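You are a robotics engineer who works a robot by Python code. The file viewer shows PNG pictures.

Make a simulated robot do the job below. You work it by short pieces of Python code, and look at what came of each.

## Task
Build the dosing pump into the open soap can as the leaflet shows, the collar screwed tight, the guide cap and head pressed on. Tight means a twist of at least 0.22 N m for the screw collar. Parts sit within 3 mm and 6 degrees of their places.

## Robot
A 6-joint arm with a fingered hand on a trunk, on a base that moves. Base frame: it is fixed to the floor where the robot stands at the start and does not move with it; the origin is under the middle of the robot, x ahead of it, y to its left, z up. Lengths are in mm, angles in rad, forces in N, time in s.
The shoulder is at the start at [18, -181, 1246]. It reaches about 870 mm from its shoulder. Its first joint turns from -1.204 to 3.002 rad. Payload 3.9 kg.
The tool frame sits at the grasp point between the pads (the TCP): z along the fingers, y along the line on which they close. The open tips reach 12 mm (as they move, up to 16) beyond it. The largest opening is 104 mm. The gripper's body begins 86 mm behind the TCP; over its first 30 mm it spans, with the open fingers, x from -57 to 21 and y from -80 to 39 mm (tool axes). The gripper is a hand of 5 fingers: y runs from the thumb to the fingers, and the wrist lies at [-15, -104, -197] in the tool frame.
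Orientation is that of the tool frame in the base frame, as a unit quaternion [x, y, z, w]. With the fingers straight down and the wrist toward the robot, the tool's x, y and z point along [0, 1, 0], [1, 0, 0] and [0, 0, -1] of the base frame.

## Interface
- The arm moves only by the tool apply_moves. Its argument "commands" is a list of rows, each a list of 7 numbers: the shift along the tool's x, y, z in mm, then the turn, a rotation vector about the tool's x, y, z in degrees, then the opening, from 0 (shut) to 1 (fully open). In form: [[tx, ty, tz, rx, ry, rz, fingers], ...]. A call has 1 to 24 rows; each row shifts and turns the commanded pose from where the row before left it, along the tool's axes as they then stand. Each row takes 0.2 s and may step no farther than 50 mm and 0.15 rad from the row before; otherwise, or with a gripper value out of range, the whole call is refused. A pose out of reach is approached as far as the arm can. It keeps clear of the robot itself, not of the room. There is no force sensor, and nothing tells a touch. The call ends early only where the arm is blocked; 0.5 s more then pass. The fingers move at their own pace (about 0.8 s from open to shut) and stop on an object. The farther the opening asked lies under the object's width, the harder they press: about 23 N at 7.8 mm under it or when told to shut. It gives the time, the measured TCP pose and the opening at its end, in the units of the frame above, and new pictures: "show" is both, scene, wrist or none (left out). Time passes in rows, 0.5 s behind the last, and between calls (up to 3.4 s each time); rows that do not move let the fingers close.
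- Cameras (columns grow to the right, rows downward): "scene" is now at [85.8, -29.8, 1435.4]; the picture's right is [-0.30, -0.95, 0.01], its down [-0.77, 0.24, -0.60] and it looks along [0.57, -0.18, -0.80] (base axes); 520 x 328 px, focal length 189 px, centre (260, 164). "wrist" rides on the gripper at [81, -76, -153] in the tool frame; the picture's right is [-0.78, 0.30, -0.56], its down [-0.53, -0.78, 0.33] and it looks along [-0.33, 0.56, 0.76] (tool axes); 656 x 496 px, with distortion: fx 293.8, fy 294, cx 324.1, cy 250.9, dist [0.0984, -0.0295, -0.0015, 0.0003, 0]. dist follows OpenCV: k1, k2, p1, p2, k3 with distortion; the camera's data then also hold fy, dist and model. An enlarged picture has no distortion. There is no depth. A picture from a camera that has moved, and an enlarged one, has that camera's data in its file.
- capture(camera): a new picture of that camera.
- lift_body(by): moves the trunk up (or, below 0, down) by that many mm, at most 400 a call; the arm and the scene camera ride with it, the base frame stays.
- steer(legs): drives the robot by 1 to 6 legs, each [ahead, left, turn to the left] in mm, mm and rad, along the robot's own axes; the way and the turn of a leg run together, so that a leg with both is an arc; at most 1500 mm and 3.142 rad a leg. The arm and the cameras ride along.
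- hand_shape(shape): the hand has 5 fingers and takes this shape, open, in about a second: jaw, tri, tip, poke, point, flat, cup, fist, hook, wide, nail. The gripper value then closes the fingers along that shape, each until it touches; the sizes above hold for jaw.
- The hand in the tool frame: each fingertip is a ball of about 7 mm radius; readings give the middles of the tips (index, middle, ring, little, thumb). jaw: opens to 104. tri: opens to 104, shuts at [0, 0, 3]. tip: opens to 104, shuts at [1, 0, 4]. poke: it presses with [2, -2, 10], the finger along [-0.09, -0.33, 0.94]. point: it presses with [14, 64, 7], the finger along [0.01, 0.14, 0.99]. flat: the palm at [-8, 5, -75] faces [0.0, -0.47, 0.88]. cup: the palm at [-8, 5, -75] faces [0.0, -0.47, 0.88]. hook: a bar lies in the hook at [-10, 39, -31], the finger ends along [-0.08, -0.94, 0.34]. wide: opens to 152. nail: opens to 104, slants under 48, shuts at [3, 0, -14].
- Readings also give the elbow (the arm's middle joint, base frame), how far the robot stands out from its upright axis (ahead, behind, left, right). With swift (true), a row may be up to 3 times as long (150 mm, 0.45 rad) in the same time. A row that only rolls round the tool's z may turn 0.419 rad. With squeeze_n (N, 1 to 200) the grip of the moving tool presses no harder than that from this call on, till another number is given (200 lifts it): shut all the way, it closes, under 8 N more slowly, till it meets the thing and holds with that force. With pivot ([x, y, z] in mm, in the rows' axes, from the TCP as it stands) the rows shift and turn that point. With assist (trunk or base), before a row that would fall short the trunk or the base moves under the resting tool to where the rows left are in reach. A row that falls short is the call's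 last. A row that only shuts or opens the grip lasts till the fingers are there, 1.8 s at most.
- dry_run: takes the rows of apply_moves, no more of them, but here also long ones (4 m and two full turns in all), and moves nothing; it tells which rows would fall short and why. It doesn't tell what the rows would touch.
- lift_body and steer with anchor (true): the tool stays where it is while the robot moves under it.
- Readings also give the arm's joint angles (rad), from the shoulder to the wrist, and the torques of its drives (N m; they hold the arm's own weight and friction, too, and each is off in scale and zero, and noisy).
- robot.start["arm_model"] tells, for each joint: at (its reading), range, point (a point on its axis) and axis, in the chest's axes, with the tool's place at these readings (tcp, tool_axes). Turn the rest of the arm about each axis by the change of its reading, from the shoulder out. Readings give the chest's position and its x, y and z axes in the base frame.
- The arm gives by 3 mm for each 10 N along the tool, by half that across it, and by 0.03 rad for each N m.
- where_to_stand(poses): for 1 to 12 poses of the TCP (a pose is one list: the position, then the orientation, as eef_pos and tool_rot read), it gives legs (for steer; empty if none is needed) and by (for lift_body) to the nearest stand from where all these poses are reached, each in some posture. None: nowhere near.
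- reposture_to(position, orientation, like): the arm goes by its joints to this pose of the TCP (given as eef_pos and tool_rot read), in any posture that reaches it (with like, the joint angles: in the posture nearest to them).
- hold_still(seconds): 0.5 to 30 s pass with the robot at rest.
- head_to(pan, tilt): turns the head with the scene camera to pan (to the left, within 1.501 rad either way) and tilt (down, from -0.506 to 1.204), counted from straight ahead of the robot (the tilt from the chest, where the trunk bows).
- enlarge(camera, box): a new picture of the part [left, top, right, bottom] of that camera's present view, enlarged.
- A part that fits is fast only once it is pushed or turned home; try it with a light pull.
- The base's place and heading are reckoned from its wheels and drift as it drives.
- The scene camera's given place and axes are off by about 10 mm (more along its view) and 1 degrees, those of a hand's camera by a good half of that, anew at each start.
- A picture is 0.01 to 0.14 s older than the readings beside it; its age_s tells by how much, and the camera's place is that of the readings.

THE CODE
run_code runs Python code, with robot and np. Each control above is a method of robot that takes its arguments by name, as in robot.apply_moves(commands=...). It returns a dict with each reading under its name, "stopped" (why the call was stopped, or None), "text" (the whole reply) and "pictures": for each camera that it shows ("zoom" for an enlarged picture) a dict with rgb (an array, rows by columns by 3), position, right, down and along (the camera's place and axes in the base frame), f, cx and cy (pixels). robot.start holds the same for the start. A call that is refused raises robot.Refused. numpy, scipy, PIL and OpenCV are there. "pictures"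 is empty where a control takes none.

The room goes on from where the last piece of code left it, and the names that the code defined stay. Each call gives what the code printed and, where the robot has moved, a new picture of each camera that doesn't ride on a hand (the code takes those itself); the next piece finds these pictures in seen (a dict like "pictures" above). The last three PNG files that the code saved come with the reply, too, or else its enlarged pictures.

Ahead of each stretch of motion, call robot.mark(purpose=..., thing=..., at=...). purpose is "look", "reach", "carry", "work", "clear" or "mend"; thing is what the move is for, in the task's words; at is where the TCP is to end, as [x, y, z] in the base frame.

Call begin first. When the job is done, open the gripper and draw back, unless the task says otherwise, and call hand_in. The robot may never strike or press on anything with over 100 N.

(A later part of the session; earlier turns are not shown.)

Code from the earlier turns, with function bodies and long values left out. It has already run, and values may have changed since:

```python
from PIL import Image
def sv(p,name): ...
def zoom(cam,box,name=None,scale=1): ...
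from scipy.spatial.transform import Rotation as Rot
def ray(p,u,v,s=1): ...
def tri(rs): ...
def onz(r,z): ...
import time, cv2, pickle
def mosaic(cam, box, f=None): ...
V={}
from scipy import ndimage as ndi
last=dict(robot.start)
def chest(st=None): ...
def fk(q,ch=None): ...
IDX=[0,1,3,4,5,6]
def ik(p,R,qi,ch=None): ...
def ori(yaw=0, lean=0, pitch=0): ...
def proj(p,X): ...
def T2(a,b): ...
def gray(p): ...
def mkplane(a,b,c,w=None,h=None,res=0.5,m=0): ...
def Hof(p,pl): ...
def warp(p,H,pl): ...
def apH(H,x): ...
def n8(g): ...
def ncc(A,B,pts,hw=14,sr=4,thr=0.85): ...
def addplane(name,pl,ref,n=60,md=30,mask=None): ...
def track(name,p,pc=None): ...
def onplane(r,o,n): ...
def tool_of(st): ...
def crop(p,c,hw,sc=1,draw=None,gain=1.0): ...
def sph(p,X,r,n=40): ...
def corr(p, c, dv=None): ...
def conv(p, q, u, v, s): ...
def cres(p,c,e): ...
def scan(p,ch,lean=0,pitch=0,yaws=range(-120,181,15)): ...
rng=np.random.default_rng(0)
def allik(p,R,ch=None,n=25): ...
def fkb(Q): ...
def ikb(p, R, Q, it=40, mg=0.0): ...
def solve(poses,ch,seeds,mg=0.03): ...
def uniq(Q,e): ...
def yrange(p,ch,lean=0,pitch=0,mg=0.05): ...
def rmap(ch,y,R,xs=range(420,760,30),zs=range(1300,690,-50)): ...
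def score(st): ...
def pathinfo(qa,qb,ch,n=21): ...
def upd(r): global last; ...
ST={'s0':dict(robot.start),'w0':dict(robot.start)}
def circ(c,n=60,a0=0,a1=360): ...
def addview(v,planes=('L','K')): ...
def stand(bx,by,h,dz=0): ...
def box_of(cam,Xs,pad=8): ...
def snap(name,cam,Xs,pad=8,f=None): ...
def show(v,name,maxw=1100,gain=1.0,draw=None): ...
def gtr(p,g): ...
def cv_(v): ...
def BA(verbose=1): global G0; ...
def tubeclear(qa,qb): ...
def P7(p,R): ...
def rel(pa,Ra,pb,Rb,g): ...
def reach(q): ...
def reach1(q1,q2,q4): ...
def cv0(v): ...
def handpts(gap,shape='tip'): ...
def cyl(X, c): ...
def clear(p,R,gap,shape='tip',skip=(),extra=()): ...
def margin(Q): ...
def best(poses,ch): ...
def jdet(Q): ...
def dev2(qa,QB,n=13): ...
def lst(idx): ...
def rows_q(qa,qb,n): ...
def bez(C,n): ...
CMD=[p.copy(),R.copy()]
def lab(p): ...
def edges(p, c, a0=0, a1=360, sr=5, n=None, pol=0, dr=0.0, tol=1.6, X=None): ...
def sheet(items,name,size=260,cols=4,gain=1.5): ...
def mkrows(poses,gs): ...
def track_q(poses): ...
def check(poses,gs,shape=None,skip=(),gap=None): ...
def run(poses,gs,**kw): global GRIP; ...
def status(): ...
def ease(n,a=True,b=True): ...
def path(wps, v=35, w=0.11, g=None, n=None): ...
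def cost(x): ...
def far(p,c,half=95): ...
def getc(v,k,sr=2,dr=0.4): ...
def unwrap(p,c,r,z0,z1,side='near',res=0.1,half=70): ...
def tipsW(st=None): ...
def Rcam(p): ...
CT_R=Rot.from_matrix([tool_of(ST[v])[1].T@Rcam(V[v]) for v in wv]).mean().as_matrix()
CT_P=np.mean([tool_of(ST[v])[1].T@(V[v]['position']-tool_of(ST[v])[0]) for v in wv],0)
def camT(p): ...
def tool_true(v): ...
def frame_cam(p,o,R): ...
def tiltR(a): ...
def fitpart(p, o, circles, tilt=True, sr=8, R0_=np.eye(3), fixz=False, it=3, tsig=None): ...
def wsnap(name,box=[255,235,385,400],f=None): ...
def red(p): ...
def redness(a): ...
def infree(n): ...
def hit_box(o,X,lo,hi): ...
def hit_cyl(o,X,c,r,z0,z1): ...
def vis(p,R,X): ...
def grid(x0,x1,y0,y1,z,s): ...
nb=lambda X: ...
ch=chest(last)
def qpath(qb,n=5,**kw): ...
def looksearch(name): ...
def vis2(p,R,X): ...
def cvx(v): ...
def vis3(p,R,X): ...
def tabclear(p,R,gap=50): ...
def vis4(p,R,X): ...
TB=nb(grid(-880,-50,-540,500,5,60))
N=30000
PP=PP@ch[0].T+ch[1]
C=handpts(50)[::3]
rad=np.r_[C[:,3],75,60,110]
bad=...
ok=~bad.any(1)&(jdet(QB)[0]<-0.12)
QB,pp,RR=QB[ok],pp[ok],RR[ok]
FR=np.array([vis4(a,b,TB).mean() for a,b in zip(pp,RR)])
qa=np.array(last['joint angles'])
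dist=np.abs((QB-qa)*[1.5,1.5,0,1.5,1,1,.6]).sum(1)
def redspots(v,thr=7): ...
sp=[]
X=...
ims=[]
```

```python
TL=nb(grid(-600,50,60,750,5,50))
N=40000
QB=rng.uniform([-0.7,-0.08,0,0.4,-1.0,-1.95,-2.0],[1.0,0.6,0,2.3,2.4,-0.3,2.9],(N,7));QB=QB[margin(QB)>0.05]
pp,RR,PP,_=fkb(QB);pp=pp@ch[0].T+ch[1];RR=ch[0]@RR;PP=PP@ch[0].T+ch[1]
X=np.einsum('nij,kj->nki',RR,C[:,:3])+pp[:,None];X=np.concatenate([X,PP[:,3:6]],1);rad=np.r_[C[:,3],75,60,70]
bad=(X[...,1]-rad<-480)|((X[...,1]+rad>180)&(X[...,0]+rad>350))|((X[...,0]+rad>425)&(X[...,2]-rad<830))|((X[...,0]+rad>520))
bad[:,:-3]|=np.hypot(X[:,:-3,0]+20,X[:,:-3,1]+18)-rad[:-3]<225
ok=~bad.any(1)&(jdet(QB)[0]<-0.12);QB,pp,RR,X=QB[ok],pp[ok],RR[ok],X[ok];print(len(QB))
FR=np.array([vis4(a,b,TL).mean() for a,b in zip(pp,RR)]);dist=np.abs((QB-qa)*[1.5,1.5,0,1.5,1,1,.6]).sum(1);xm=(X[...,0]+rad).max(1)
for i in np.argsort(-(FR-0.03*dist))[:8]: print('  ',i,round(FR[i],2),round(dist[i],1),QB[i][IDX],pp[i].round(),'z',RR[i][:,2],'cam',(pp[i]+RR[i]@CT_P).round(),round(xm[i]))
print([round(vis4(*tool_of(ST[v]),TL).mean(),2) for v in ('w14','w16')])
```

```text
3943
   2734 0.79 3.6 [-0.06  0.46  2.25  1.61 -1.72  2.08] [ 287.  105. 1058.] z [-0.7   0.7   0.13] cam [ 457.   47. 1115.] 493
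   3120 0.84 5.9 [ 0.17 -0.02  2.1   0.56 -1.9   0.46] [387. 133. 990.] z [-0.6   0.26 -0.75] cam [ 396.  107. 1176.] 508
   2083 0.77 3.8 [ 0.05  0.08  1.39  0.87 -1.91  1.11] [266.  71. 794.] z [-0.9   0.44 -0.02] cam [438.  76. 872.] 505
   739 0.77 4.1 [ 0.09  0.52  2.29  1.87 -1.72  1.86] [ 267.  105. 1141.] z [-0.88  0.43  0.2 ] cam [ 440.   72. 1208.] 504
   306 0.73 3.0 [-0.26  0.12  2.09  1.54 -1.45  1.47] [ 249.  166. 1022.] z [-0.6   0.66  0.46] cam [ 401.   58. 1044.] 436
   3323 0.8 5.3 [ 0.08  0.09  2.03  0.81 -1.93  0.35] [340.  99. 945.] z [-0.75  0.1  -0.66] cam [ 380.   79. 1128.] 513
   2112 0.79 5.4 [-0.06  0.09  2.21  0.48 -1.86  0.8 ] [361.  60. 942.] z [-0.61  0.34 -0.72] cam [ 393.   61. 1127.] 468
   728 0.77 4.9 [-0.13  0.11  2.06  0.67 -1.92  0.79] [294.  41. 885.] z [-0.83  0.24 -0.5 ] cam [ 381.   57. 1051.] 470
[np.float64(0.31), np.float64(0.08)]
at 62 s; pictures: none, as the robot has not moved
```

```python
qb=np.array([-0.12,0.14,0,1.95,0.75,-1.85,0.85]);pb,Rb,PP=fk(qb,ch);print(pb,PP[5],vis4(pb,Rb,TL).mean(),jdet(qb[None]))
qm=np.array([-0.62,0.35,0,1.95,1.15,-1.25,1.25])
QQ=bez(np.array([qa,qm,qb]),7)[1:];print(jdet(QQ)[0])
wp=[fk(q,ch)[:2] for q in QQ];print(np.array([w[0] for w in wp]).round())
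ps,gs=path(wp,v=44,w=0.135);robot.mark(purpose='mend',thing='gasket',at=ps[-1][0].tolist())
print(min(tabclear(*a) for a in ps))
if check(ps,gs) and min(clear(p_,R_,50)[0] for p_,R_ in ps)>25 and min(tabclear(*a) for a in ps)>40: run(ps,gs);looksearch('w17')
```

```text
[298.29  48.09 864.16] [ 411.1   -53.87 1028.14] 0.7636363636363637 (array([-0.84]), array([0.36]))
[-0.96 -1.02 -1.01 -0.97 -0.9  -0.84]
[[241. -89. 694.]
 [232. -38. 738.]
 [231.  -5. 774.]
 [243.  17. 804.]
 [266.  33. 832.]
 [298.  48. 864.]]
104.00352786054012
rows 17 maxstep 27.6 mm 0.132 rad ikerr 0.0 margin 0.10 dq 0.10 clear 124.5 hous @16 qend [-0.11  0.14  1.95  0.75 -1.85  0.85]
dry: would fall short: row 6, 7, 8, 9 (row 6: the arm would meet the robot's body; short by 18.0 mm and 0.105 rad; another posture of the arm reaches the last pose; with assist the robot looks for a place from which the rows are in reach)
at 62 s; pictures: scene
```

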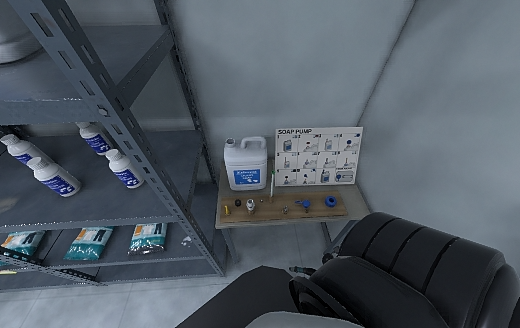

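```python
qb=np.array([-0.08,0.15,0,1.97,0.72,-1.82,0.85]);qm=np.array([-0.48,0.38,0,1.97,1.15,-1.2,1.25])
QQ=bez(np.array([qa,qm,qb]),7)[1:]
wp=[fk(q,ch)[:2] for q in QQ];print(np.array([w[0] for w in wp]).round())
ps,gs=path(wp,v=44,w=0.135);robot.mark(purpose='mend',thing='gasket',at=ps[-1][0].tolist())
print(min(tabclear(*a) for a in ps))
if check(ps,gs) and min(clear(p_,R_,50)[0] for p_,R_ in ps)>25 and min(tabclear(*a) for a in ps)>40: run(ps,gs);looksearch('w17')
```

```text
[[269. -77. 702.]
 [275. -19. 753.]
 [281.  18. 794.]
 [291.  39. 826.]
 [308.  51. 852.]
 [327.  57. 878.]]
91.59748598682977
rows 17 maxstep 31.1 mm 0.134 rad ikerr 0.0 margin 0.11 dq 0.10 clear 107.5 spring @5 qend [-0.07  0.15  1.97  0.72 -1.82  0.85]
dry: every row is in reach
t 66.3 tcp [328.1  59.  877.4] err [ 1.34  1.69 -0.26] roterr [ 0.03  0.18 -0.2 ] gap 50.4 tips [-0.3, 32.8, 3.7] [-8.2, -2.7, -47.6] [0.4, -33.8, 2.9] 
  q [-0.079, 0.143, 0.0, 1.977, 0.712, -1.829, 0.855] tq [6.19, 3.27, -0.11, 8.71, 0.03, 0.27, -0.12] chest [-18.1, -17.2, 1341.8]
w17 scale 1
[(178, array([ 12., 823.]))]
at 66 s; pictures: scene, z1.png
```

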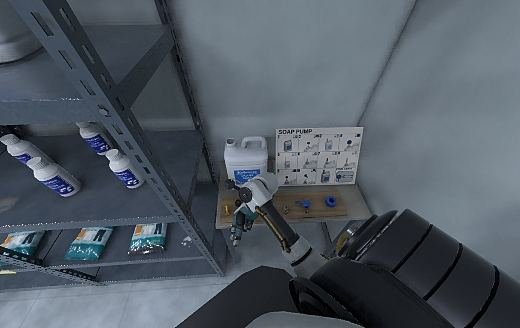

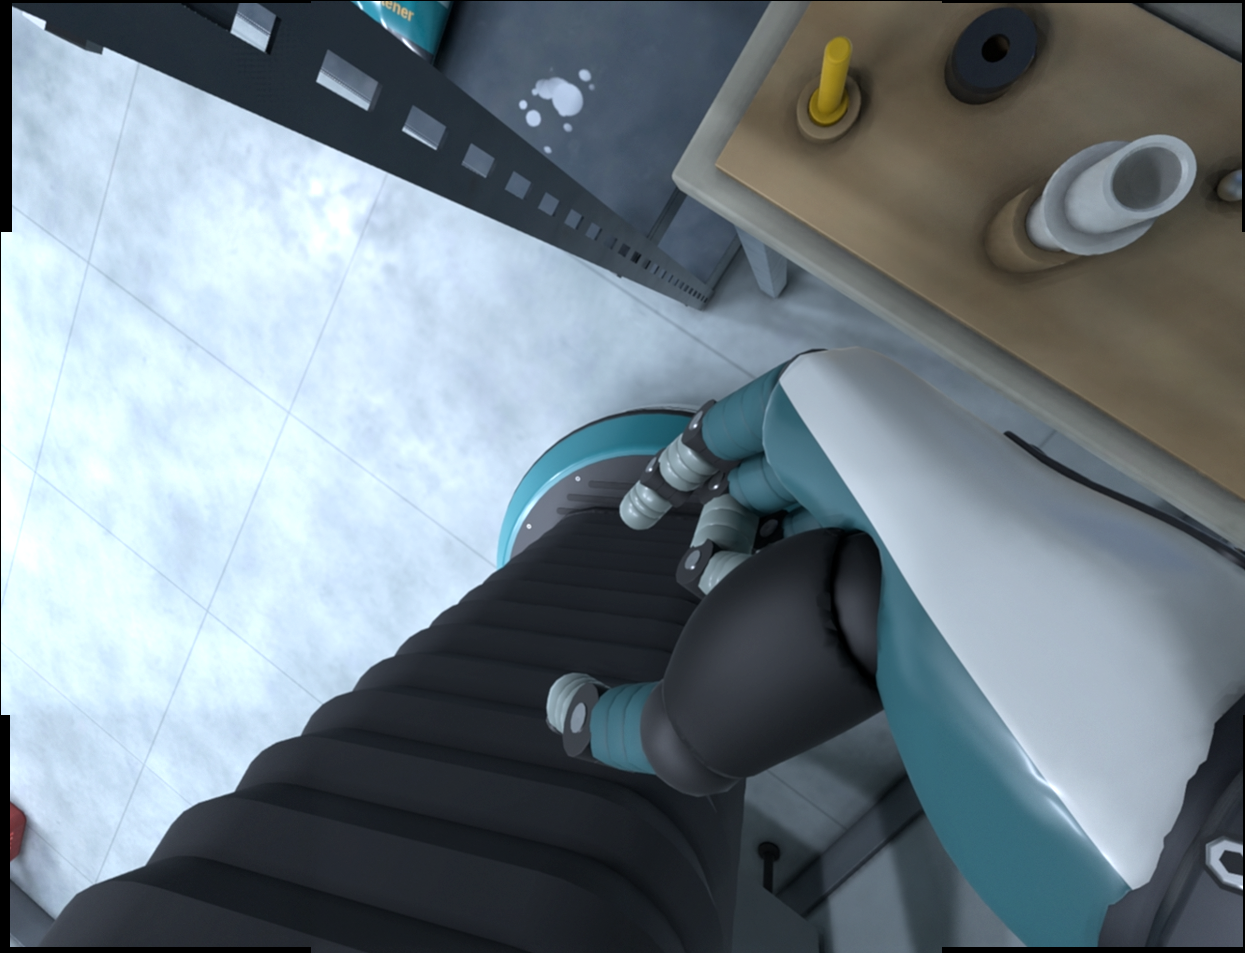

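```python
print('foot',tri([ray(cvx('w17'),768,851),ray(cvx('w14'),563,872)]),onz(ray(cvx('w16'),1045,180),3),onz(ray(cvx('w17'),768,851),3))
chl=(ch[0],ch[1]-[0,0,350])
def vis4(p,R,X):
    o=p+R@CT_P;Rc=R@CT_R;d=(X-o)@Rc;ok=d[:,2]>20
    ok&=infree(d[:,:2]/np.maximum(d[:,2:],1))
    if not ok.any(): return ok
    ok&=~hit_box(o,X,(-880,-570,130),(-335,10,900))
    return ok&~hit_cyl(o,X,(0,0),280,0,200)&~hit_cyl(o,X,(-20,-15),190,0,1400)
TB=nb(grid(-880,-50,-540,300,5,60))
N=80000
QB=rng.uniform([-1.05,0.12,0,0.2,-2.4,-1.9,-2.0],[0.2,0.7,0,1.6,2.4,-0.3,2.9],(N,7))
pp,RR,PP,_=fkb(QB);pp=pp@chl[0].T+chl[1];RR=chl[0]@RR;PP=PP@chl[0].T+chl[1]
X=np.einsum('nij,kj->nki',RR,C[:,:3])+pp[:,None];X=np.concatenate([X,PP[:,3:6]],1);rad=np.r_[C[:,3],75,60,105]
rr=np.hypot(X[...,0],X[...,1])-rad
bad=(X[...,1]-rad<-545)|(X[...,0]+rad>400)|(X[...,0]-rad<-290)|((rr<305)&(X[...,2]-rad<260))|(X[...,2]-rad<60)
bad[:,:-3]|=rr[:,:-3]<250
ok=~bad.any(1)&(jdet(QB)[0]<-0.08);QB,pp,RR=QB[ok],pp[ok],RR[ok];print(len(QB))
FR=np.array([vis4(a,b,TB).mean() for a,b in zip(pp,RR)]);qa=np.array(last['joint angles']);dist=np.abs((QB-qa)*[1.5,1.5,0,1.5,1,1,.6]).sum(1)
for i in np.argsort(-(FR-0.02*dist))[:8]: print('  ',i,round(FR[i],2),round(dist[i],1),QB[i][IDX],pp[i].round(),'z',RR[i][:,2],'cam',(pp[i]+RR[i]@CT_P).round(),jdet(QB[i:i+1])[1])
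```

```text
foot (array([-451.71, -529.32,  -60.43]), [np.float64(1.3166233308403965), np.float64(1.3166233308403639)]) [-399.63 -151.61    3.  ] [-403.24 -495.1     3.  ]
10815
   8843 0.45 3.7 [-0.22  0.28  0.59  0.51 -1.54  1.99] [  65. -337.  270.] z [-0.67  0.4  -0.62] cam [ 249. -367.  297.] [0.1]
   8099 0.46 4.1 [-0.22  0.44  0.41  1.01 -1.49  1.54] [  70. -348.  298.] z [-0.48  0.75 -0.44] cam [ 238. -433.  315.] [0.02]
   3582 0.43 3.5 [-0.15  0.32  0.4   0.69 -1.51  1.52] [  45. -321.  287.] z [-0.71  0.6  -0.37] cam [ 230. -356.  287.] [0.03]
   292 0.45 4.3 [-0.36  0.33  0.57  0.34 -1.35  1.92] [  33. -454.  282.] z [-0.71  0.19 -0.68] cam [ 218. -440.  318.] [0.11]
   7276 0.44 4.3 [-0.33  0.33  0.4   0.5  -1.38  1.85] [ -24. -447.  301.] z [-0.73  0.33 -0.59] cam [ 163. -467.  315.] [0.04]
   724 0.43 3.9 [-0.26  0.45  0.47  0.65 -1.17  1.19] [ 102. -437.  270.] z [-0.72  0.42 -0.54] cam [ 279. -416.  330.] [0.06]
   4001 0.43 4.0 [-0.19  0.46  0.43  0.78 -1.64  2.11] [  82. -405.  318.] z [-0.57  0.47 -0.68] cam [ 249. -488.  346.] [0.03]
   3 0.42 3.4 [-0.09  0.31  0.45  0.47 -1.7   1.72] [  88. -334.  312.] z [-0.81  0.42 -0.41] cam [ 275. -348.  298.] [0.06]
at 66 s; pictures: none, as the robot has not moved
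```

```python
def extent(q):
    p,R,PP=fk(q,ch);X=np.vstack([C[:,:3]@R.T+p,PP[3:6]]);a=np.r_[C[:,3],82,60,60]
    J6=(ch[0]@fkb(q[None])[3][0,5]);X=np.vstack([X,PP[5]-62*J6,PP[5]-80*J6]);a=np.r_[a,55,45]
    return (X[:,0]+a).max().round(),(X[:,1]-a).min().round(),(np.hypot(X[:,0],X[:,1])+a).max().round(),p.round()
for qb in ([-0.5,0.2,0,1.2,0.5,-0.9,1.2],[-0.6,0.25,0,1.4,0.6,-0.9,1.2],[-0.7,0.25,0,1.55,0.6,-0.9,1.1]):
    qb=np.array(qb);print(extent(qb),jdet(qb[None]))
qb=np.array([-0.66,0.25,0,1.5,0.6,-0.9,1.15]);qm=np.array([-0.45,0.33,0,2.0,0.7,-1.25,1.0])
QQ=bez(np.array([qa,qm,qb]),7)[1:]
wp=[fk(q,ch)[:2] for q in QQ];print(np.array([w[0] for w in wp]).round())
ps,gs=path(wp,v=44,w=0.135);robot.mark(purpose='mend',thing='gasket',at=ps[-1][0].tolist())
print(min(tabclear(*a) for a in ps))
if check(ps,gs) and min(clear(p_,R_,50)[0] for p_,R_ in ps)>25 and min(tabclear(*a) for a in ps)>40: run(ps,gs);looksearch('w18');print(last['stands out'],extent(np.array(last['joint angles'])))
```

```text
(np.float64(309.0), np.float64(-354.0), np.float64(398.0), array([ 155., -205.,  578.])) (array([-1.12]), array([0.32]))
(np.float64(315.0), np.float64(-382.0), np.float64(405.0), array([ 170., -192.,  612.])) (array([-1.1]), array([0.34]))
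(np.float64(290.0), np.float64(-397.0), np.float64(397.0), array([ 152., -185.,  639.])) (array([-1.05]), array([0.35]))
[[ 322.   35.  844.]
 [ 312.    6.  806.]
 [ 294.  -28.  764.]
 [ 266.  -71.  718.]
 [ 224. -124.  672.]
 [ 162. -184.  630.]]
103.90526872994043
rows 12 maxstep 41.1 mm 0.097 rad ikerr 0.0 margin 0.13 dq 0.13 clear 104.9 hous @2 qend [-0.66  0.25  1.5   0.6  -0.9   1.15]
dry: every row is in reach
t 69.5 tcp [ 159.7 -182.5  629.7] err [-2.62  1.93  0.15] roterr [ 0.25 -0.07 -0.19] gap 50.4 tips [-0.3, 32.8, 3.7] [-8.2, -2.7, -47.6] [0.4, -33.8, 2.9] 
  q [-0.668, 0.243, 0.0, 1.515, 0.59, -0.899, 1.161] tq [-3.44, 4.75, -0.11, 5.66, -0.25, -0.13, -0.13] chest [-20.6, -18.4, 1342.0]
w18 scale 1
[]
[284.0, 315.0, 290.0, 381.0] (np.float64(301.0), np.float64(-391.0), np.float64(394.0), array([ 161., -181.,  632.]))
at 70 s; pictures: scene, z1.png
```

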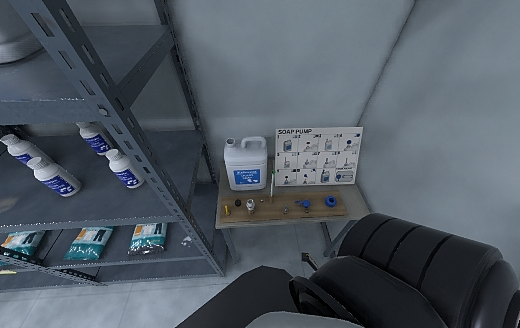

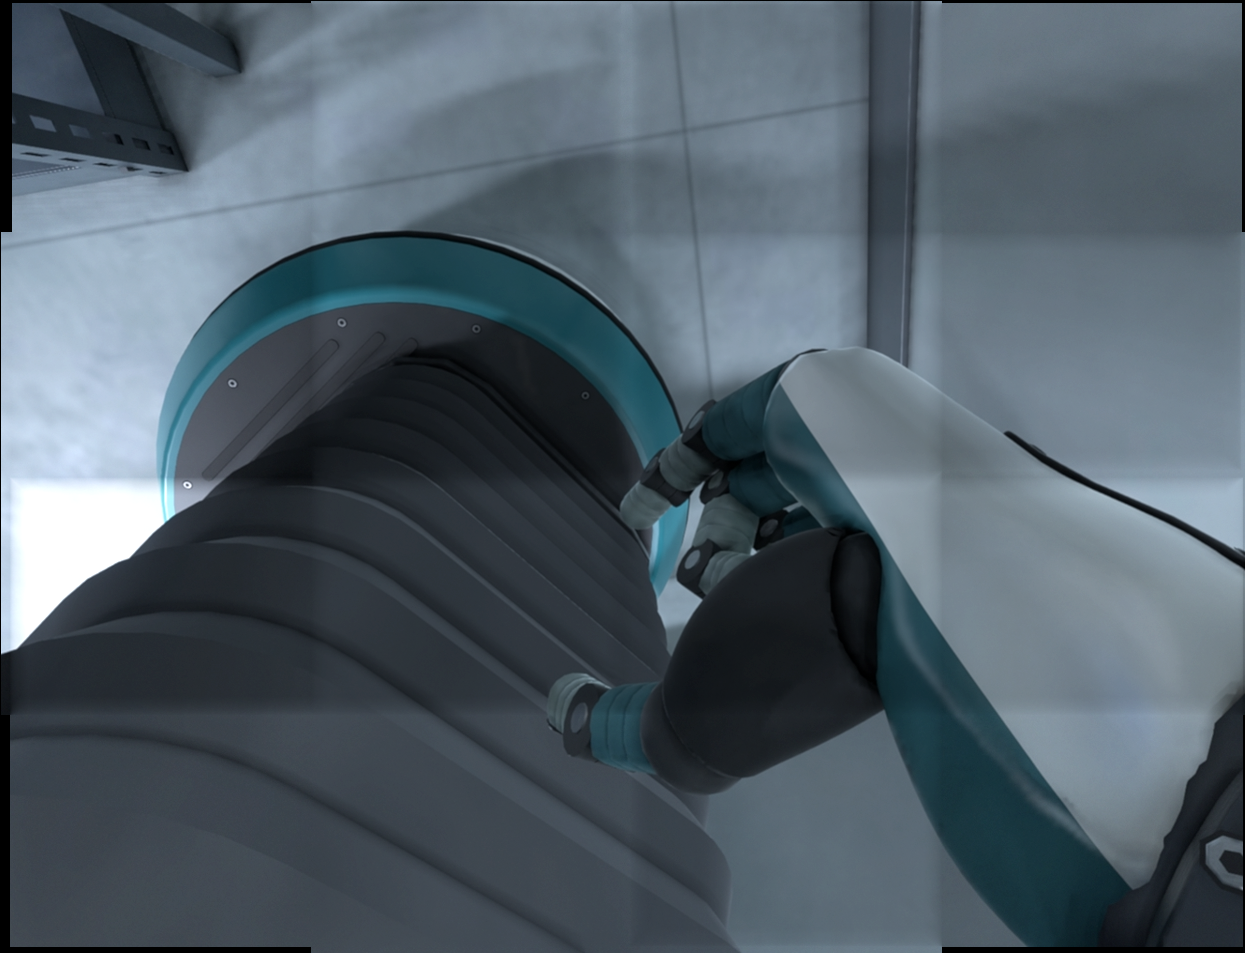

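```python
HOME=list(last['robot x, y, heading'])
def leg(dx,dy,h,turn=0): return [dx*np.cos(h)+dy*np.sin(h),-dx*np.sin(h)+dy*np.cos(h),turn]
h=HOME[2];robot.mark(purpose='mend',thing='gasket',at=[-250,780,630])
r=upd(robot.steer(legs=[leg(10,450,h),leg(-120,480,h),[0,0,-1.75]]));print(r['text'])
V['s19']=mosaic('scene',[0,0,520,328],f=567.);show('s19','z1.png',1600,1.3);print(red(V['s19']))
```

```text
time_s: 78.8
eef_pos: [-315.5, 809.4, 630.1]
tool_rot: [0.798, -0.415, 0.216, -0.38]
finger_gap: 50.4
shape: tip
fingertips: [[-0.3, 32.8, 3.7], [-8.2, -2.7, -47.6], [-25.0, -6.8, -56.7], [-35.8, -8.3, -62.3], [0.4, -33.8, 2.9]]
joint angles: [-0.668, 0.244, 0.0, 1.517, 0.59, -0.899, 1.161]
joint torques: [-2.96, 4.65, -0.04, 5.32, -0.28, -0.08, -0.16]
elbow: [-413.7, 980.8, 1074.9]
trunk travel left (down, up): [-445.0, 12.0]
robot x, y, heading: [-107.0, 935.0, -1.146]
stands out: [284.0, 311.0, 284.0, 381.0]
chest position: [-126.6, 965.4, 1342.0]
chest axes: [[0.4118, -0.9113, 0.0013], [0.9113, 0.4118, 0.0025], [-0.0028, 0.0001, 1.0]]
head pan, tilt: [-0.658, 0.848]
s19 scale 1
[(306, array([588., 158.])), (90, array([611., 157.])), (16, array([562., 154.])), (15, array([577., 157.])), (11, array([563., 162.])), (10, array([569., 166.])), (10, array([166., 323.]))]
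at 79 s; pictures: scene, z1.png
```

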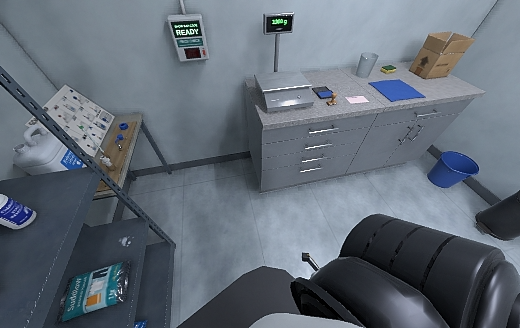

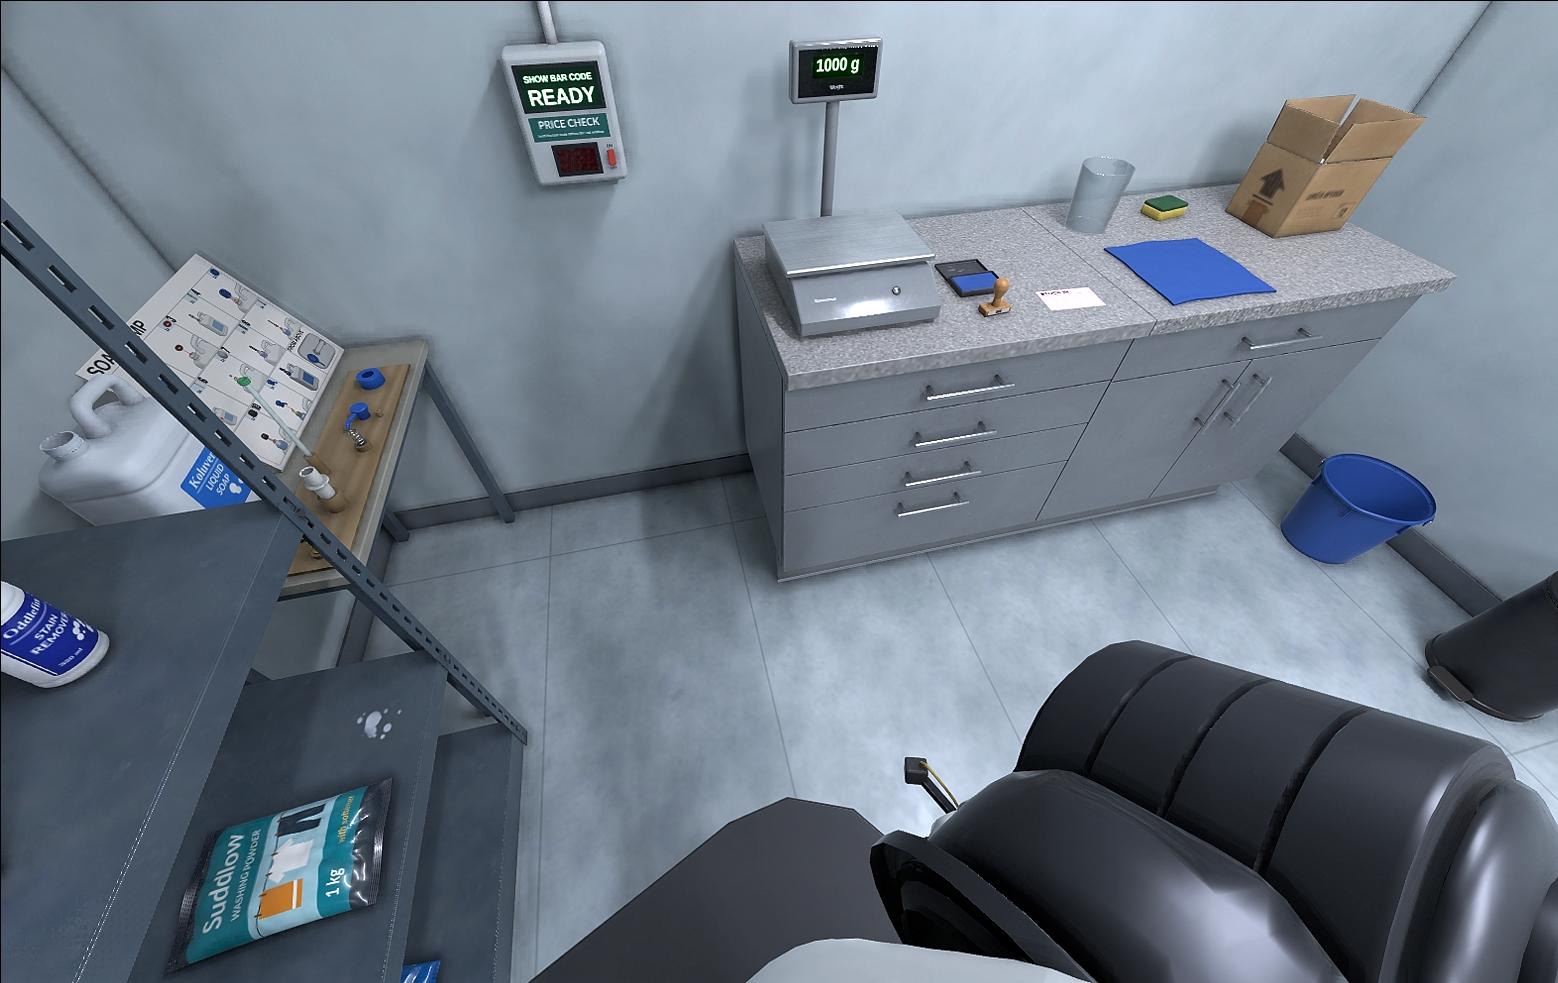

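```python
r=upd(robot.head_to(pan=0.85,tilt=0.75))
V['s20']=mosaic('scene',[0,0,520,328],f=567.);show('s20','z1.png',1600,1.7);print(red(V['s20']))
V['w20']=mosaic('wrist',[0,0,656,496],f=588.);show('w20','z2.png',900,1.3);print(red(V['w20']))
```

```text
s20 scale 1
[(47, array([710., 293.])), (45, array([698., 293.])), (12, array([692., 297.])), (45, array([676., 299.])), (27, array([640., 302.])), (89, array([653., 303.])), (825, array([684., 341.])), (946, array([592., 355.]))]
w20 scale 0.7228915662650602
[]
at 81 s; pictures: scene, z1.png, z2.png
```

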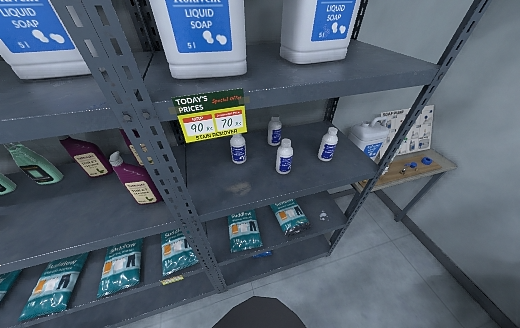

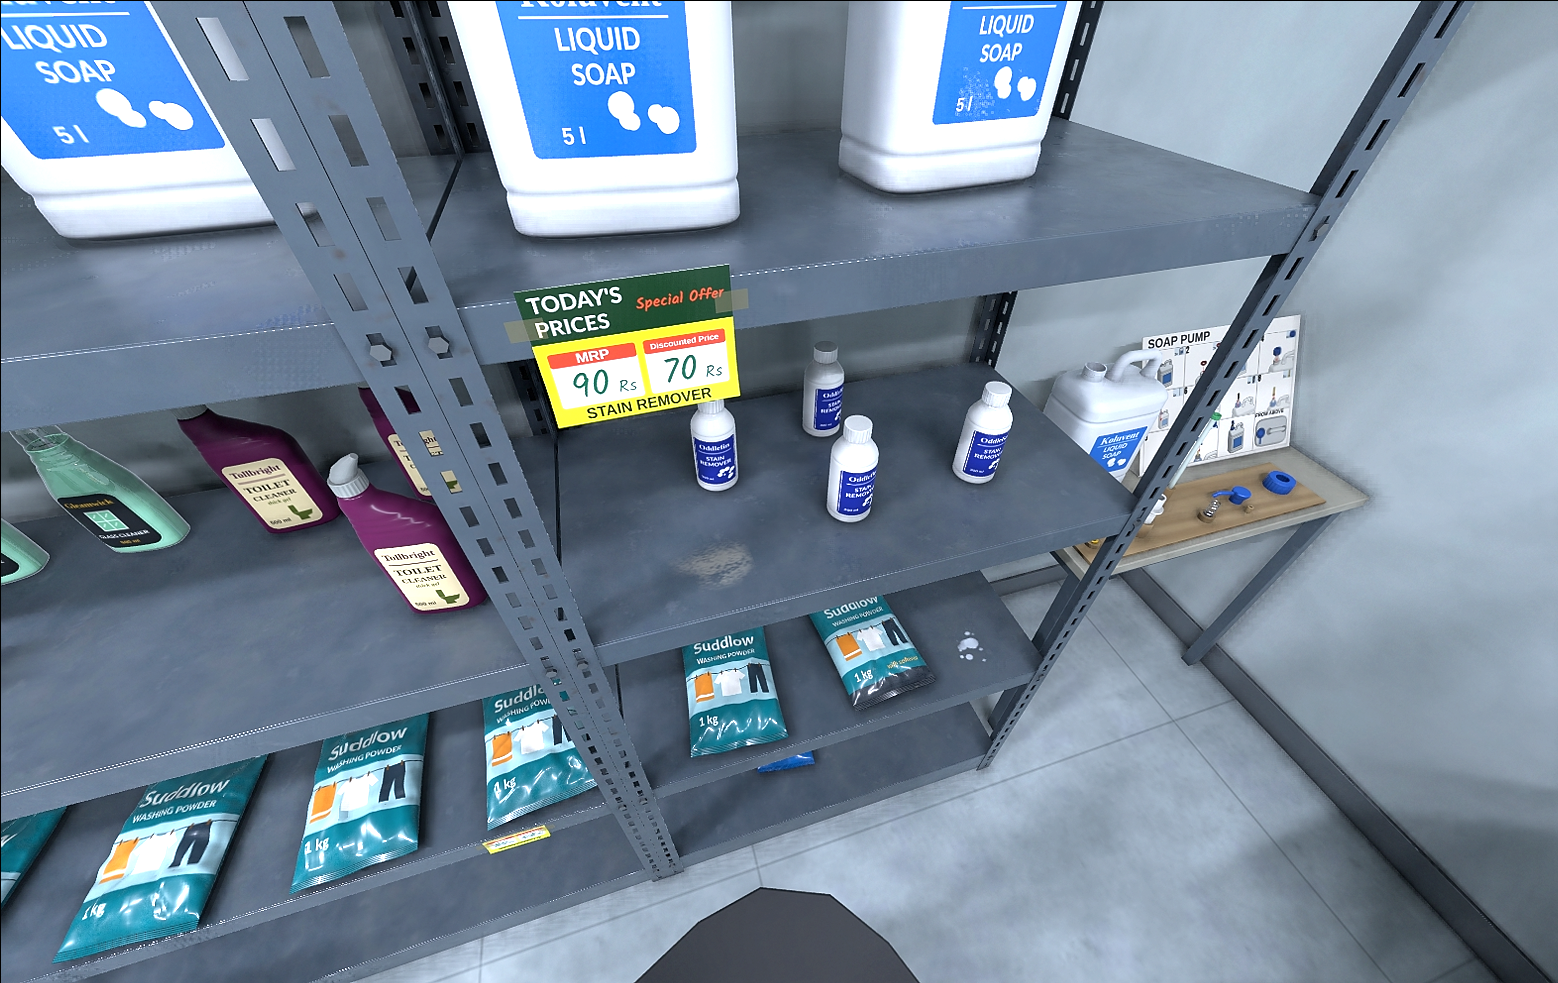

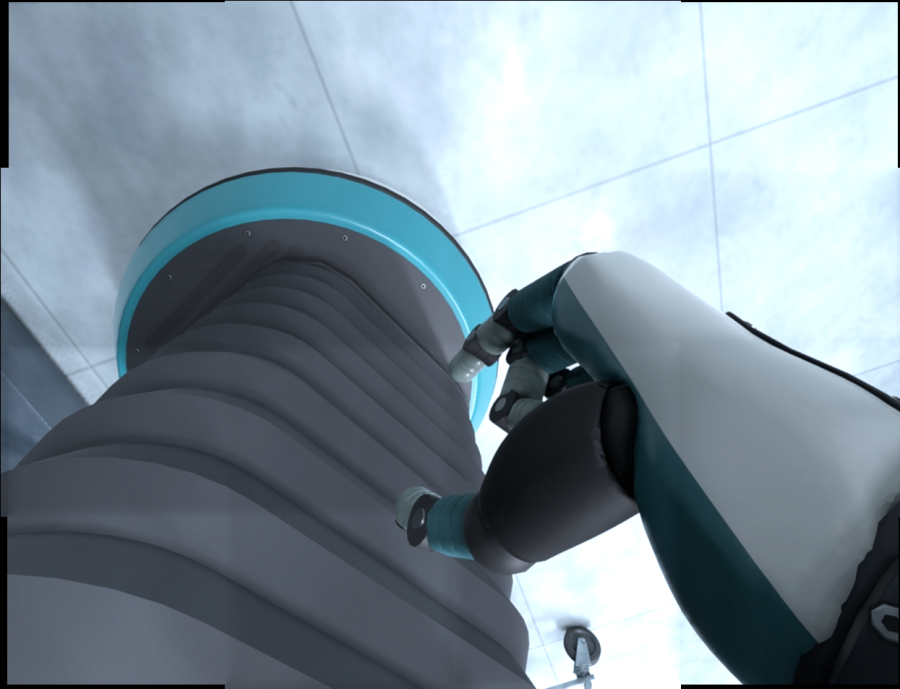

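```python
ch=chest(last);qa=np.array(last['joint angles'])
def sync():
    # after a drive the commanded pose rides with the base
    CMD[:]=list(tool_of(last))
sync()
qb=np.array([-0.35,0.25,0,1.6,0.2,-0.8,0.6]);print(fk(qb,ch)[0],fk(qb,ch)[1][:,2])
ps,gs=qpath(qb,v=44,w=0.135);robot.mark(purpose='mend',thing='gasket',at=(ps[-1][0]-[0,0,440]).tolist())
if 'every row' in robot.dry_run(commands=mkrows(ps,gs))['text']:
    run(ps,gs)
    r=upd(robot.lift_body(by=-400));print(r['text']);sync()
    V['s21']=mosaic('scene',[0,0,520,328],f=567.);show('s21','z1.png',1600,1.7);print(red(V['s21']))
    V['w21']=mosaic('wrist',[0,0,656,496],f=588.);show('w21','z2.png',1200,1.3);print(red(V['w21']))
```

```text
[-271.51  553.38  702.97] [ 0.22  0.22 -0.95]
elbow [[-399.0, 940.0, 1048.0], [-380.0, 896.0, 1032.0]]
t 83.8 tcp [-268.8  554.8  704.6] err [2.71 1.42 1.63] roterr [ 0.15 -0.19  0.  ] gap 50.4 tips [-0.3, 32.8, 3.7] [-8.2, -2.7, -47.6] [0.4, -33.8, 2.9] 
  q [-0.361, 0.246, 0.0, 1.62, 0.194, -0.808, 0.606] tq [2.1, 5.04, -0.16, 7.71, -0.65, 0.95, -0.13] chest [-125.1, 963.4, 1341.7]
time_s: 89.4
eef_pos: [-270.0, 552.8, 302.9]
tool_rot: [0.986, -0.036, 0.109, -0.118]
finger_gap: 50.4
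shape: tip
fingertips: [[-0.3, 32.8, 3.7], [-8.2, -2.7, -47.6], [-25.0, -6.8, -56.7], [-35.8, -8.3, -62.3], [0.4, -33.8, 2.9]]
joint angles: [-0.314, 0.354, 0.0, 1.932, 0.145, -0.728, 0.78]
joint torques: [-1.89, 4.93, -0.05, 7.52, -0.61, 0.91, -0.14]
elbow: [-406.5, 878.3, 653.7]
trunk travel left (down, up): [-45.0, 412.0]
robot x, y, heading: [-107.1, 935.0, -1.144]
stands out: [338.0, 311.0, 284.0, 393.0]
chest position: [-76.6, 858.0, 915.6]
chest axes: [[0.3748, -0.8241, -0.4248], [0.9108, 0.4128, 0.0027], [0.1731, -0.388, 0.9053]]
head pan, tilt: [0.848, 0.75]
s21 scale 1
[(343, array([785., 329.])), (19, array([474., 691.]))]
w21 scale 0.963855421686747
[]
at 89 s; pictures: scene, z1.png, z2.png
```

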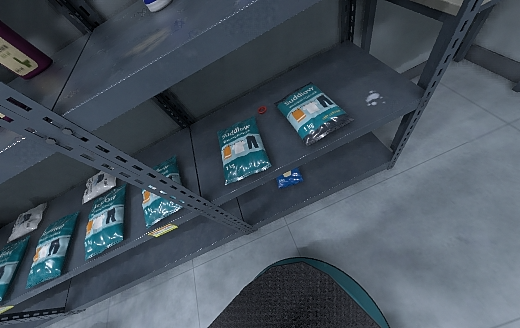

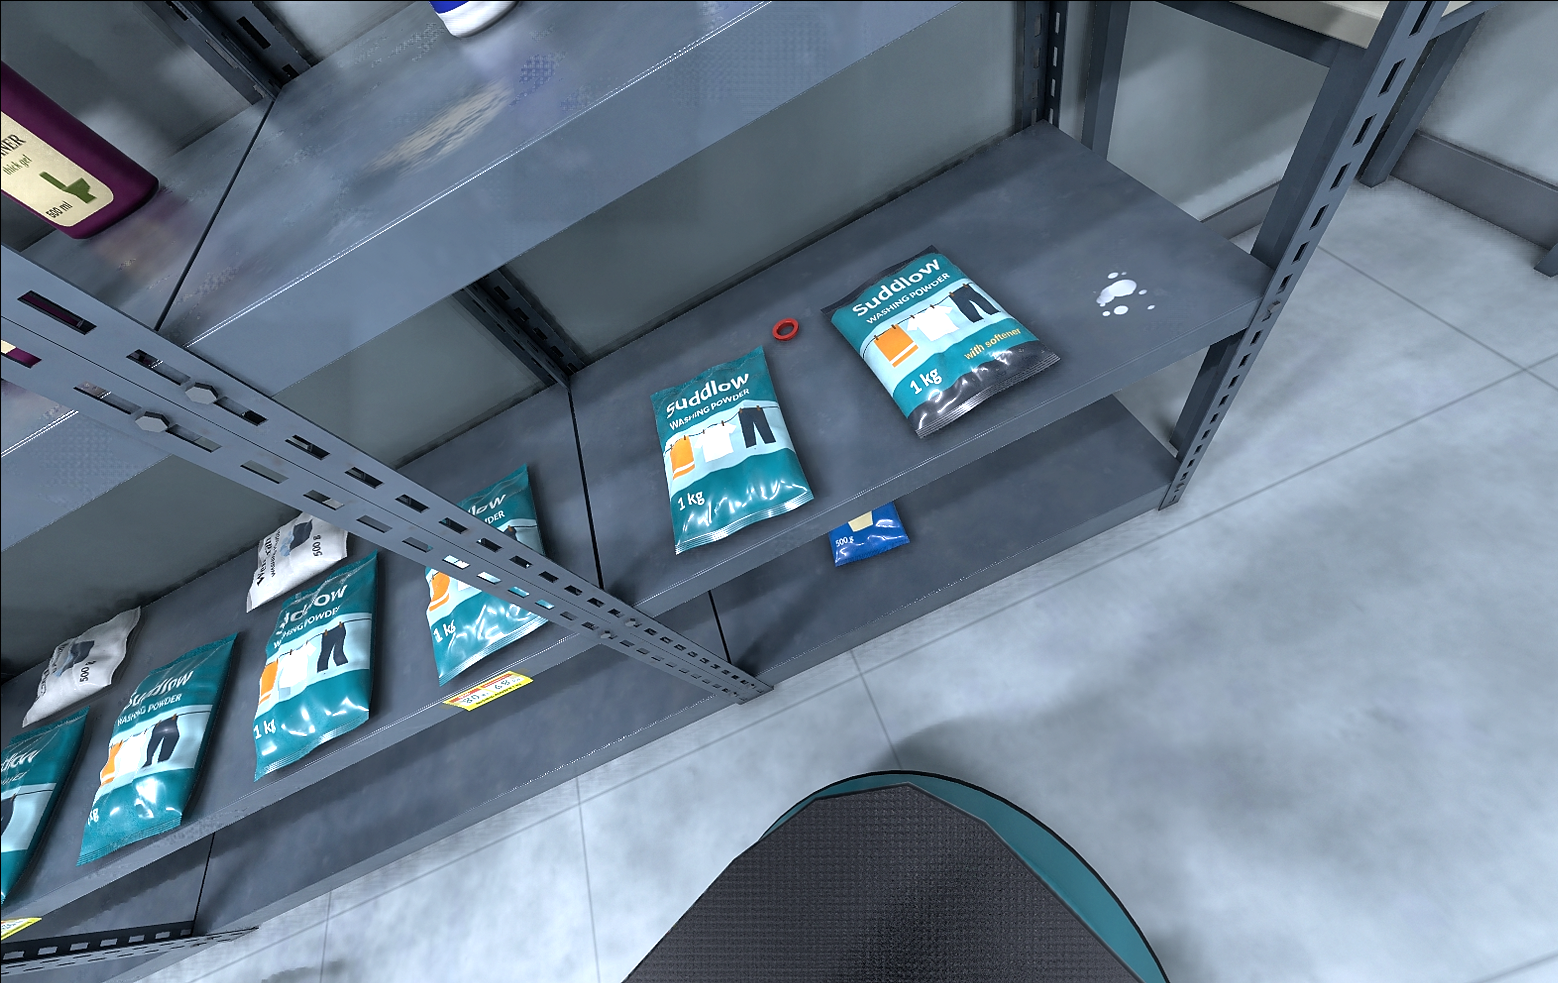

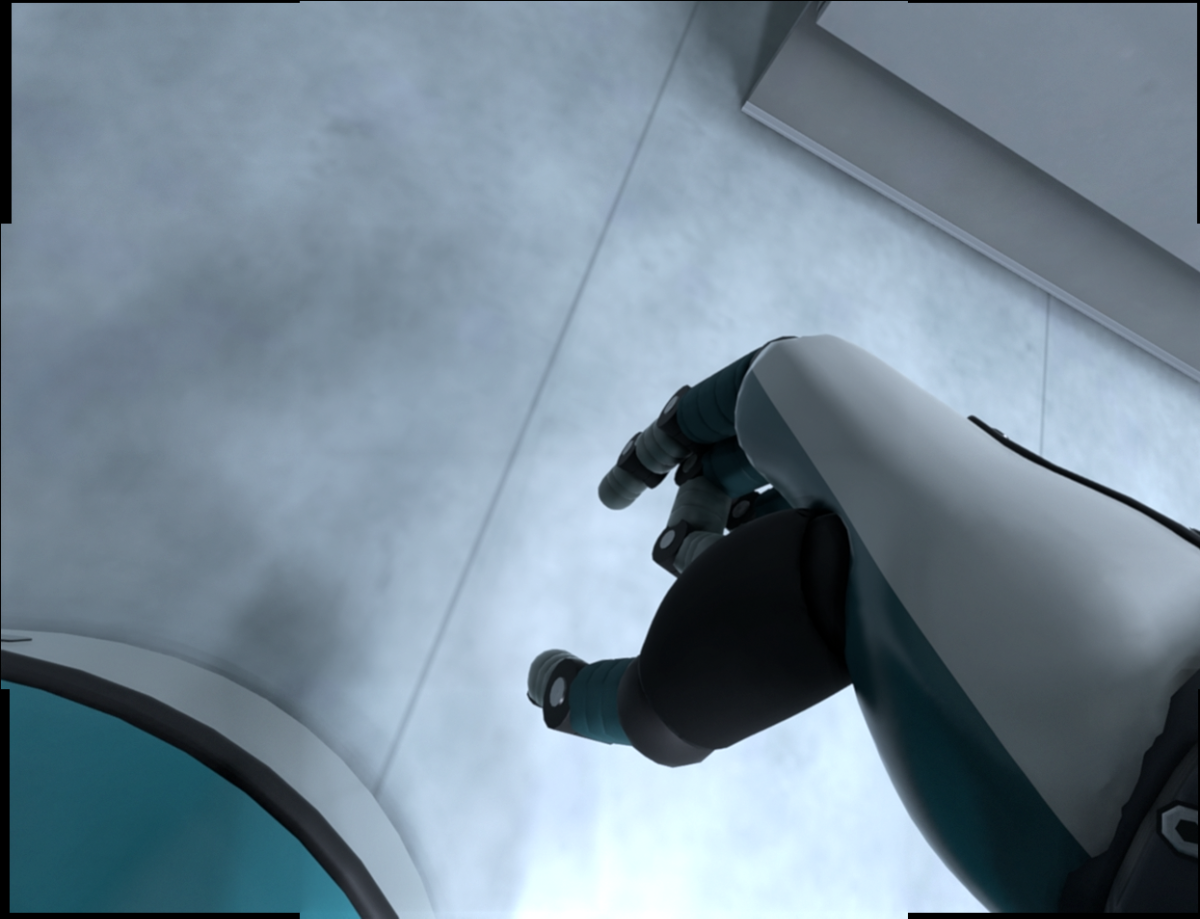

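```python
V['s21b']=mosaic('scene',[218,82,304,136]);p=cvx('s21b')
c=proj(p,onz(ray(cvx('s21'),785,329),495));im,_=crop(p,c,40,10,None,2.0);Image.fromarray(im).save('z1.png')
print('spots',tri([ray(cvx('s21'),1117,292),ray(cvx('s20'),967,645),ray(cvx('s19'),374,720)]))
print('corner FR',tri([ray(cvx('s21'),1160,509),ray(cvx('s20'),980,769),ray(cvx('s19'),527,742)]))
print('bag1 FL',tri([ray(cvx('s21'),922,437),ray(cvx('s20'),857,710),ray(cvx('s19'),382,926)]))
print('bag2 FR',tri([ray(cvx('s21'),814,498),ray(cvx('s20'),787,739)]))
print('stain',tri([ray(cvx('s21'),445,125),ray(cvx('s20'),716,563)]))
p=cvx('s21')
for n,u in [('gasket',(785,329)),('bag1 BL',(822,308)),('bag1 BR',(935,247)),('bag1 FR',(1060,358)),('bag1 FL',(922,437)),('bag2 BR',(762,346)),('bag2 BL',(651,392)),('bag2 FR',(814,498)),('bag2 FL',(677,553)),('back R',(1045,120)),('back L',(570,382)),('front L',(630,608)),('front R',(1260,295))]: print(n,onz(ray(p,*u),492))
for n,u in [('beam low',(490,270)),('beam top',(450,222)),('beam low R',(985,0))]: print(n,onplane(ray(p,*u),np.array([390,0,0]),np.array([1,0,0])))
```

```text
spots (array([502.4 , 351.6 , 488.55]), [np.float64(2.7359630363375724), np.float64(3.6934708411384722), np.float64(5.055664735261938)])
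corner FR (array([419.94, 228.3 , -52.95]), [np.float64(3.7019110808551354), np.float64(4.044174149056095), np.float64(2.222076779351568)])
bag1 FL (array([391.47, 658.95, 554.33]), [np.float64(11.039351623577426), np.float64(12.977532051376821), np.float64(22.255124685476478)])
bag2 FR (array([400.58, 779.63, 521.79]), [np.float64(1.9185966283247882), np.float64(1.9185966283246243)])
stain (array([474.4 , 863.91, 950.61]), [np.float64(0.5923737035268828), np.float64(0.5923737035266822)])
gasket [706.92 722.61 492.  ]
bag1 BL [711.22 661.55 492.  ]
bag1 BR [718.19 481.68 492.  ]
bag1 FR [452.  455.9 492. ]
bag1 FL [434.35 636.09 492.  ]
bag2 BR [696.69 763.22 492.  ]
bag2 BL [716.56 944.02 492.  ]
bag2 FR [421.23 780.37 492.  ]
bag2 FL [433.28 962.08 492.  ]
back R [861.13 232.31 492.  ]
back L [ 827.66 1074.87  492.  ]
front L [ 390.43 1035.76  492.  ]
front R [414.57 252.28 492.  ]
beam low [390.   871.69 906.38]
beam top [390.   869.77 937.1 ]
beam low R [390.   569.57 904.73]
at 89 s; pictures: z1.png
```

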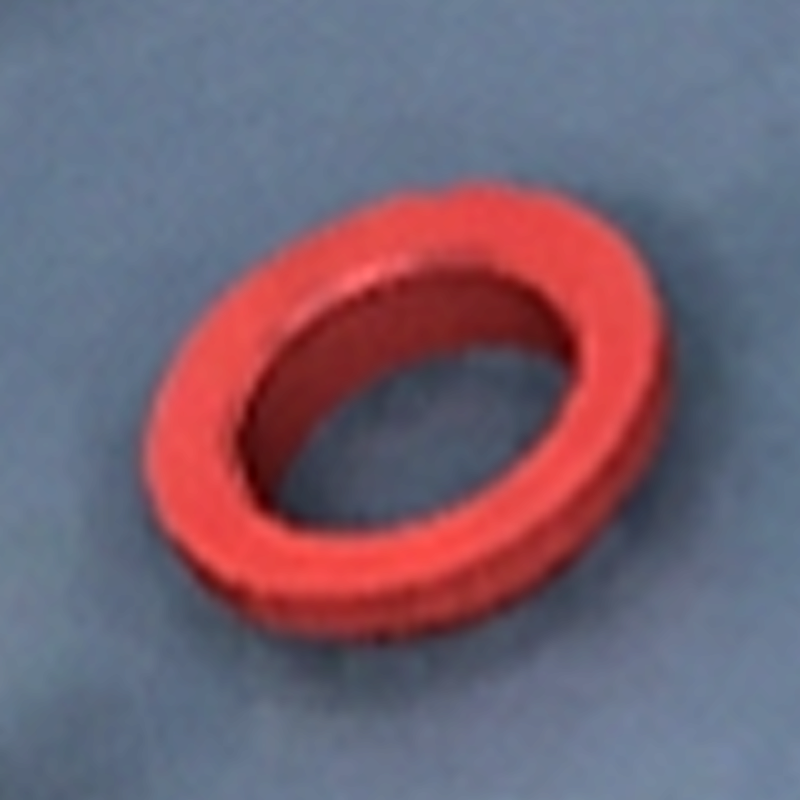

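```python
def relchest():
    x,y,h=last['robot x, y, heading'];Rz=Rot.from_euler('z',-h).as_matrix();Rc,pc=chest(last);return Rz@Rc,Rz@(pc-[x,y,0])
CH1=relchest();print(CH1)
GS=np.array([705,722,495.])
def armpts(q,ch):
    p,R,PP=fk(q,ch);A=fkb(q[None])[3][0]@ch[0].T;w5=PP[5]-62*A[5]
    pts=[np.r_[PP[1]+(PP[3]-PP[1])*s,65] for s in (0.3,0.6,1)]+[np.r_[PP[4]+(w5-PP[4])*s,48] for s in (-0.3,0,0.3,0.6)]+[np.r_[w5,58],np.r_[w5-25*A[5],50],np.r_[PP[5],58],np.r_[PP[5]+25*A[5],50]]
    Cc=handpts(50);return np.vstack([pts,np.c_[Cc[:,:3]@R.T+p,Cc[:,3]]])
def boxd(X,lo,hi):
    return (np.linalg.norm(np.maximum(np.maximum(np.array(lo)-X[:,:3],X[:,:3]-hi),0),axis=1)-X[:,3]).min()
RACK={'up':((385,220,865),(860,2200,950)),'postL':((380,1000,0),(440,1100,2000)),'postR':((395,215,0),(450,275,2000)),'wall':((840,0,0),(900,2000,2000)),'bag1':((435,455,480),(690,655,545)),'bag2':((420,775,480),(680,960,545))}
def rackclear(q,ch):
    X=armpts(q,ch);d={k:boxd(X,*b) for k,b in RACK.items()};k=min(d,key=d.get);return round(d[k]),k
for st in [(0,880,0),(20,900,0),(20,950,0),(20,860,5),(20,820,10),(0,780,15),(-30,900,0)]:
    c2=stand(*st);s=''
    for yw in (-20,0,20):
        ps_=[(GS+[0,0,8],ori(yw)),(GS+[-20,0,90],ori(yw)),(GS+[-200,0,130],ori(yw))]
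        m,Q=best(ps_,c2);s+=f' | {yw}: {m} {min(rackclear(q,c2) for q in Q)}'
    print(st,s,Q[0][IDX])
```

```text
(array([[ 0.91,  0.  ,  0.42],
       [ 0.  ,  1.  , -0.  ],
       [-0.42,  0.  ,  0.91]]), array([ 82.72,  -4.11, 915.6 ]))
(0, 880, 0)  | -20: [ 0.06  0.01 -1.37] (-19, 'up') | 0: [ 0.13  0.1  -1.11] (-24, 'up') | 20: [0.22 0.2  0.01] (-29, 'up') [ 0.97 -0.08  1.4   0.13 -1.32 -0.32]
(20, 900, 0)  | -20: [ 0.09  0.04 -1.27] (-18, 'up') | 0: [ 0.17  0.14 -0.14] (-26, 'up') | 20: [ 0.26  0.25 -0.83] (-32, 'up') [ 0.91 -0.04  1.5   0.17 -1.37 -0.32]
(20, 950, 0)  | -20: [ 0.21  0.19 -0.02] (-15, 'up') | 0: [0.3  0.3  0.05] (-15, 'up') | 20: [0.39 0.39 0.03] (-15, 'up') [ 0.91  0.09  1.5   0.31 -1.36 -0.33]
(20, 860, 5)  | -20: [ 0.11  0.06 -1.37] (-21, 'up') | 0: [ 0.19  0.16 -1.08] (-24, 'up') | 20: [ 0.29  0.28 -0.8 ] (-42, 'up') [ 0.86 -0.01  1.58  0.15 -1.37 -0.24]
(20, 820, 10)  | -20: [ 0.13  0.08 -1.45] (-23, 'up') | 0: [ 0.21  0.18 -1.18] (-48, 'up') | 20: [ 0.32  0.31 -0.07] (-27, 'up') [ 0.81  0.02  1.64  0.12 -1.38 -0.16]
(0, 780, 15)  | -20: [ 0.18  0.14 -1.39] (-19, 'up') | 0: [ 0.25  0.23 -1.15] (-48, 'up') | 20: [ 0.35  0.35 -0.06] (-25, 'up') [ 0.83  0.05  1.6   0.11 -1.35 -0.08]
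(-30, 900, 0)  | -20: [ 0.12  0.09 -1.09] (-15, 'up') | 0: [0.19 0.17 0.  ] (-22, 'up') | 20: [0.27 0.26 0.05] (-25, 'up') [ 1.07 -0.03  1.24  0.19 -1.26 -0.34]
at 89 s; pictures: none, as the robot has not moved
```

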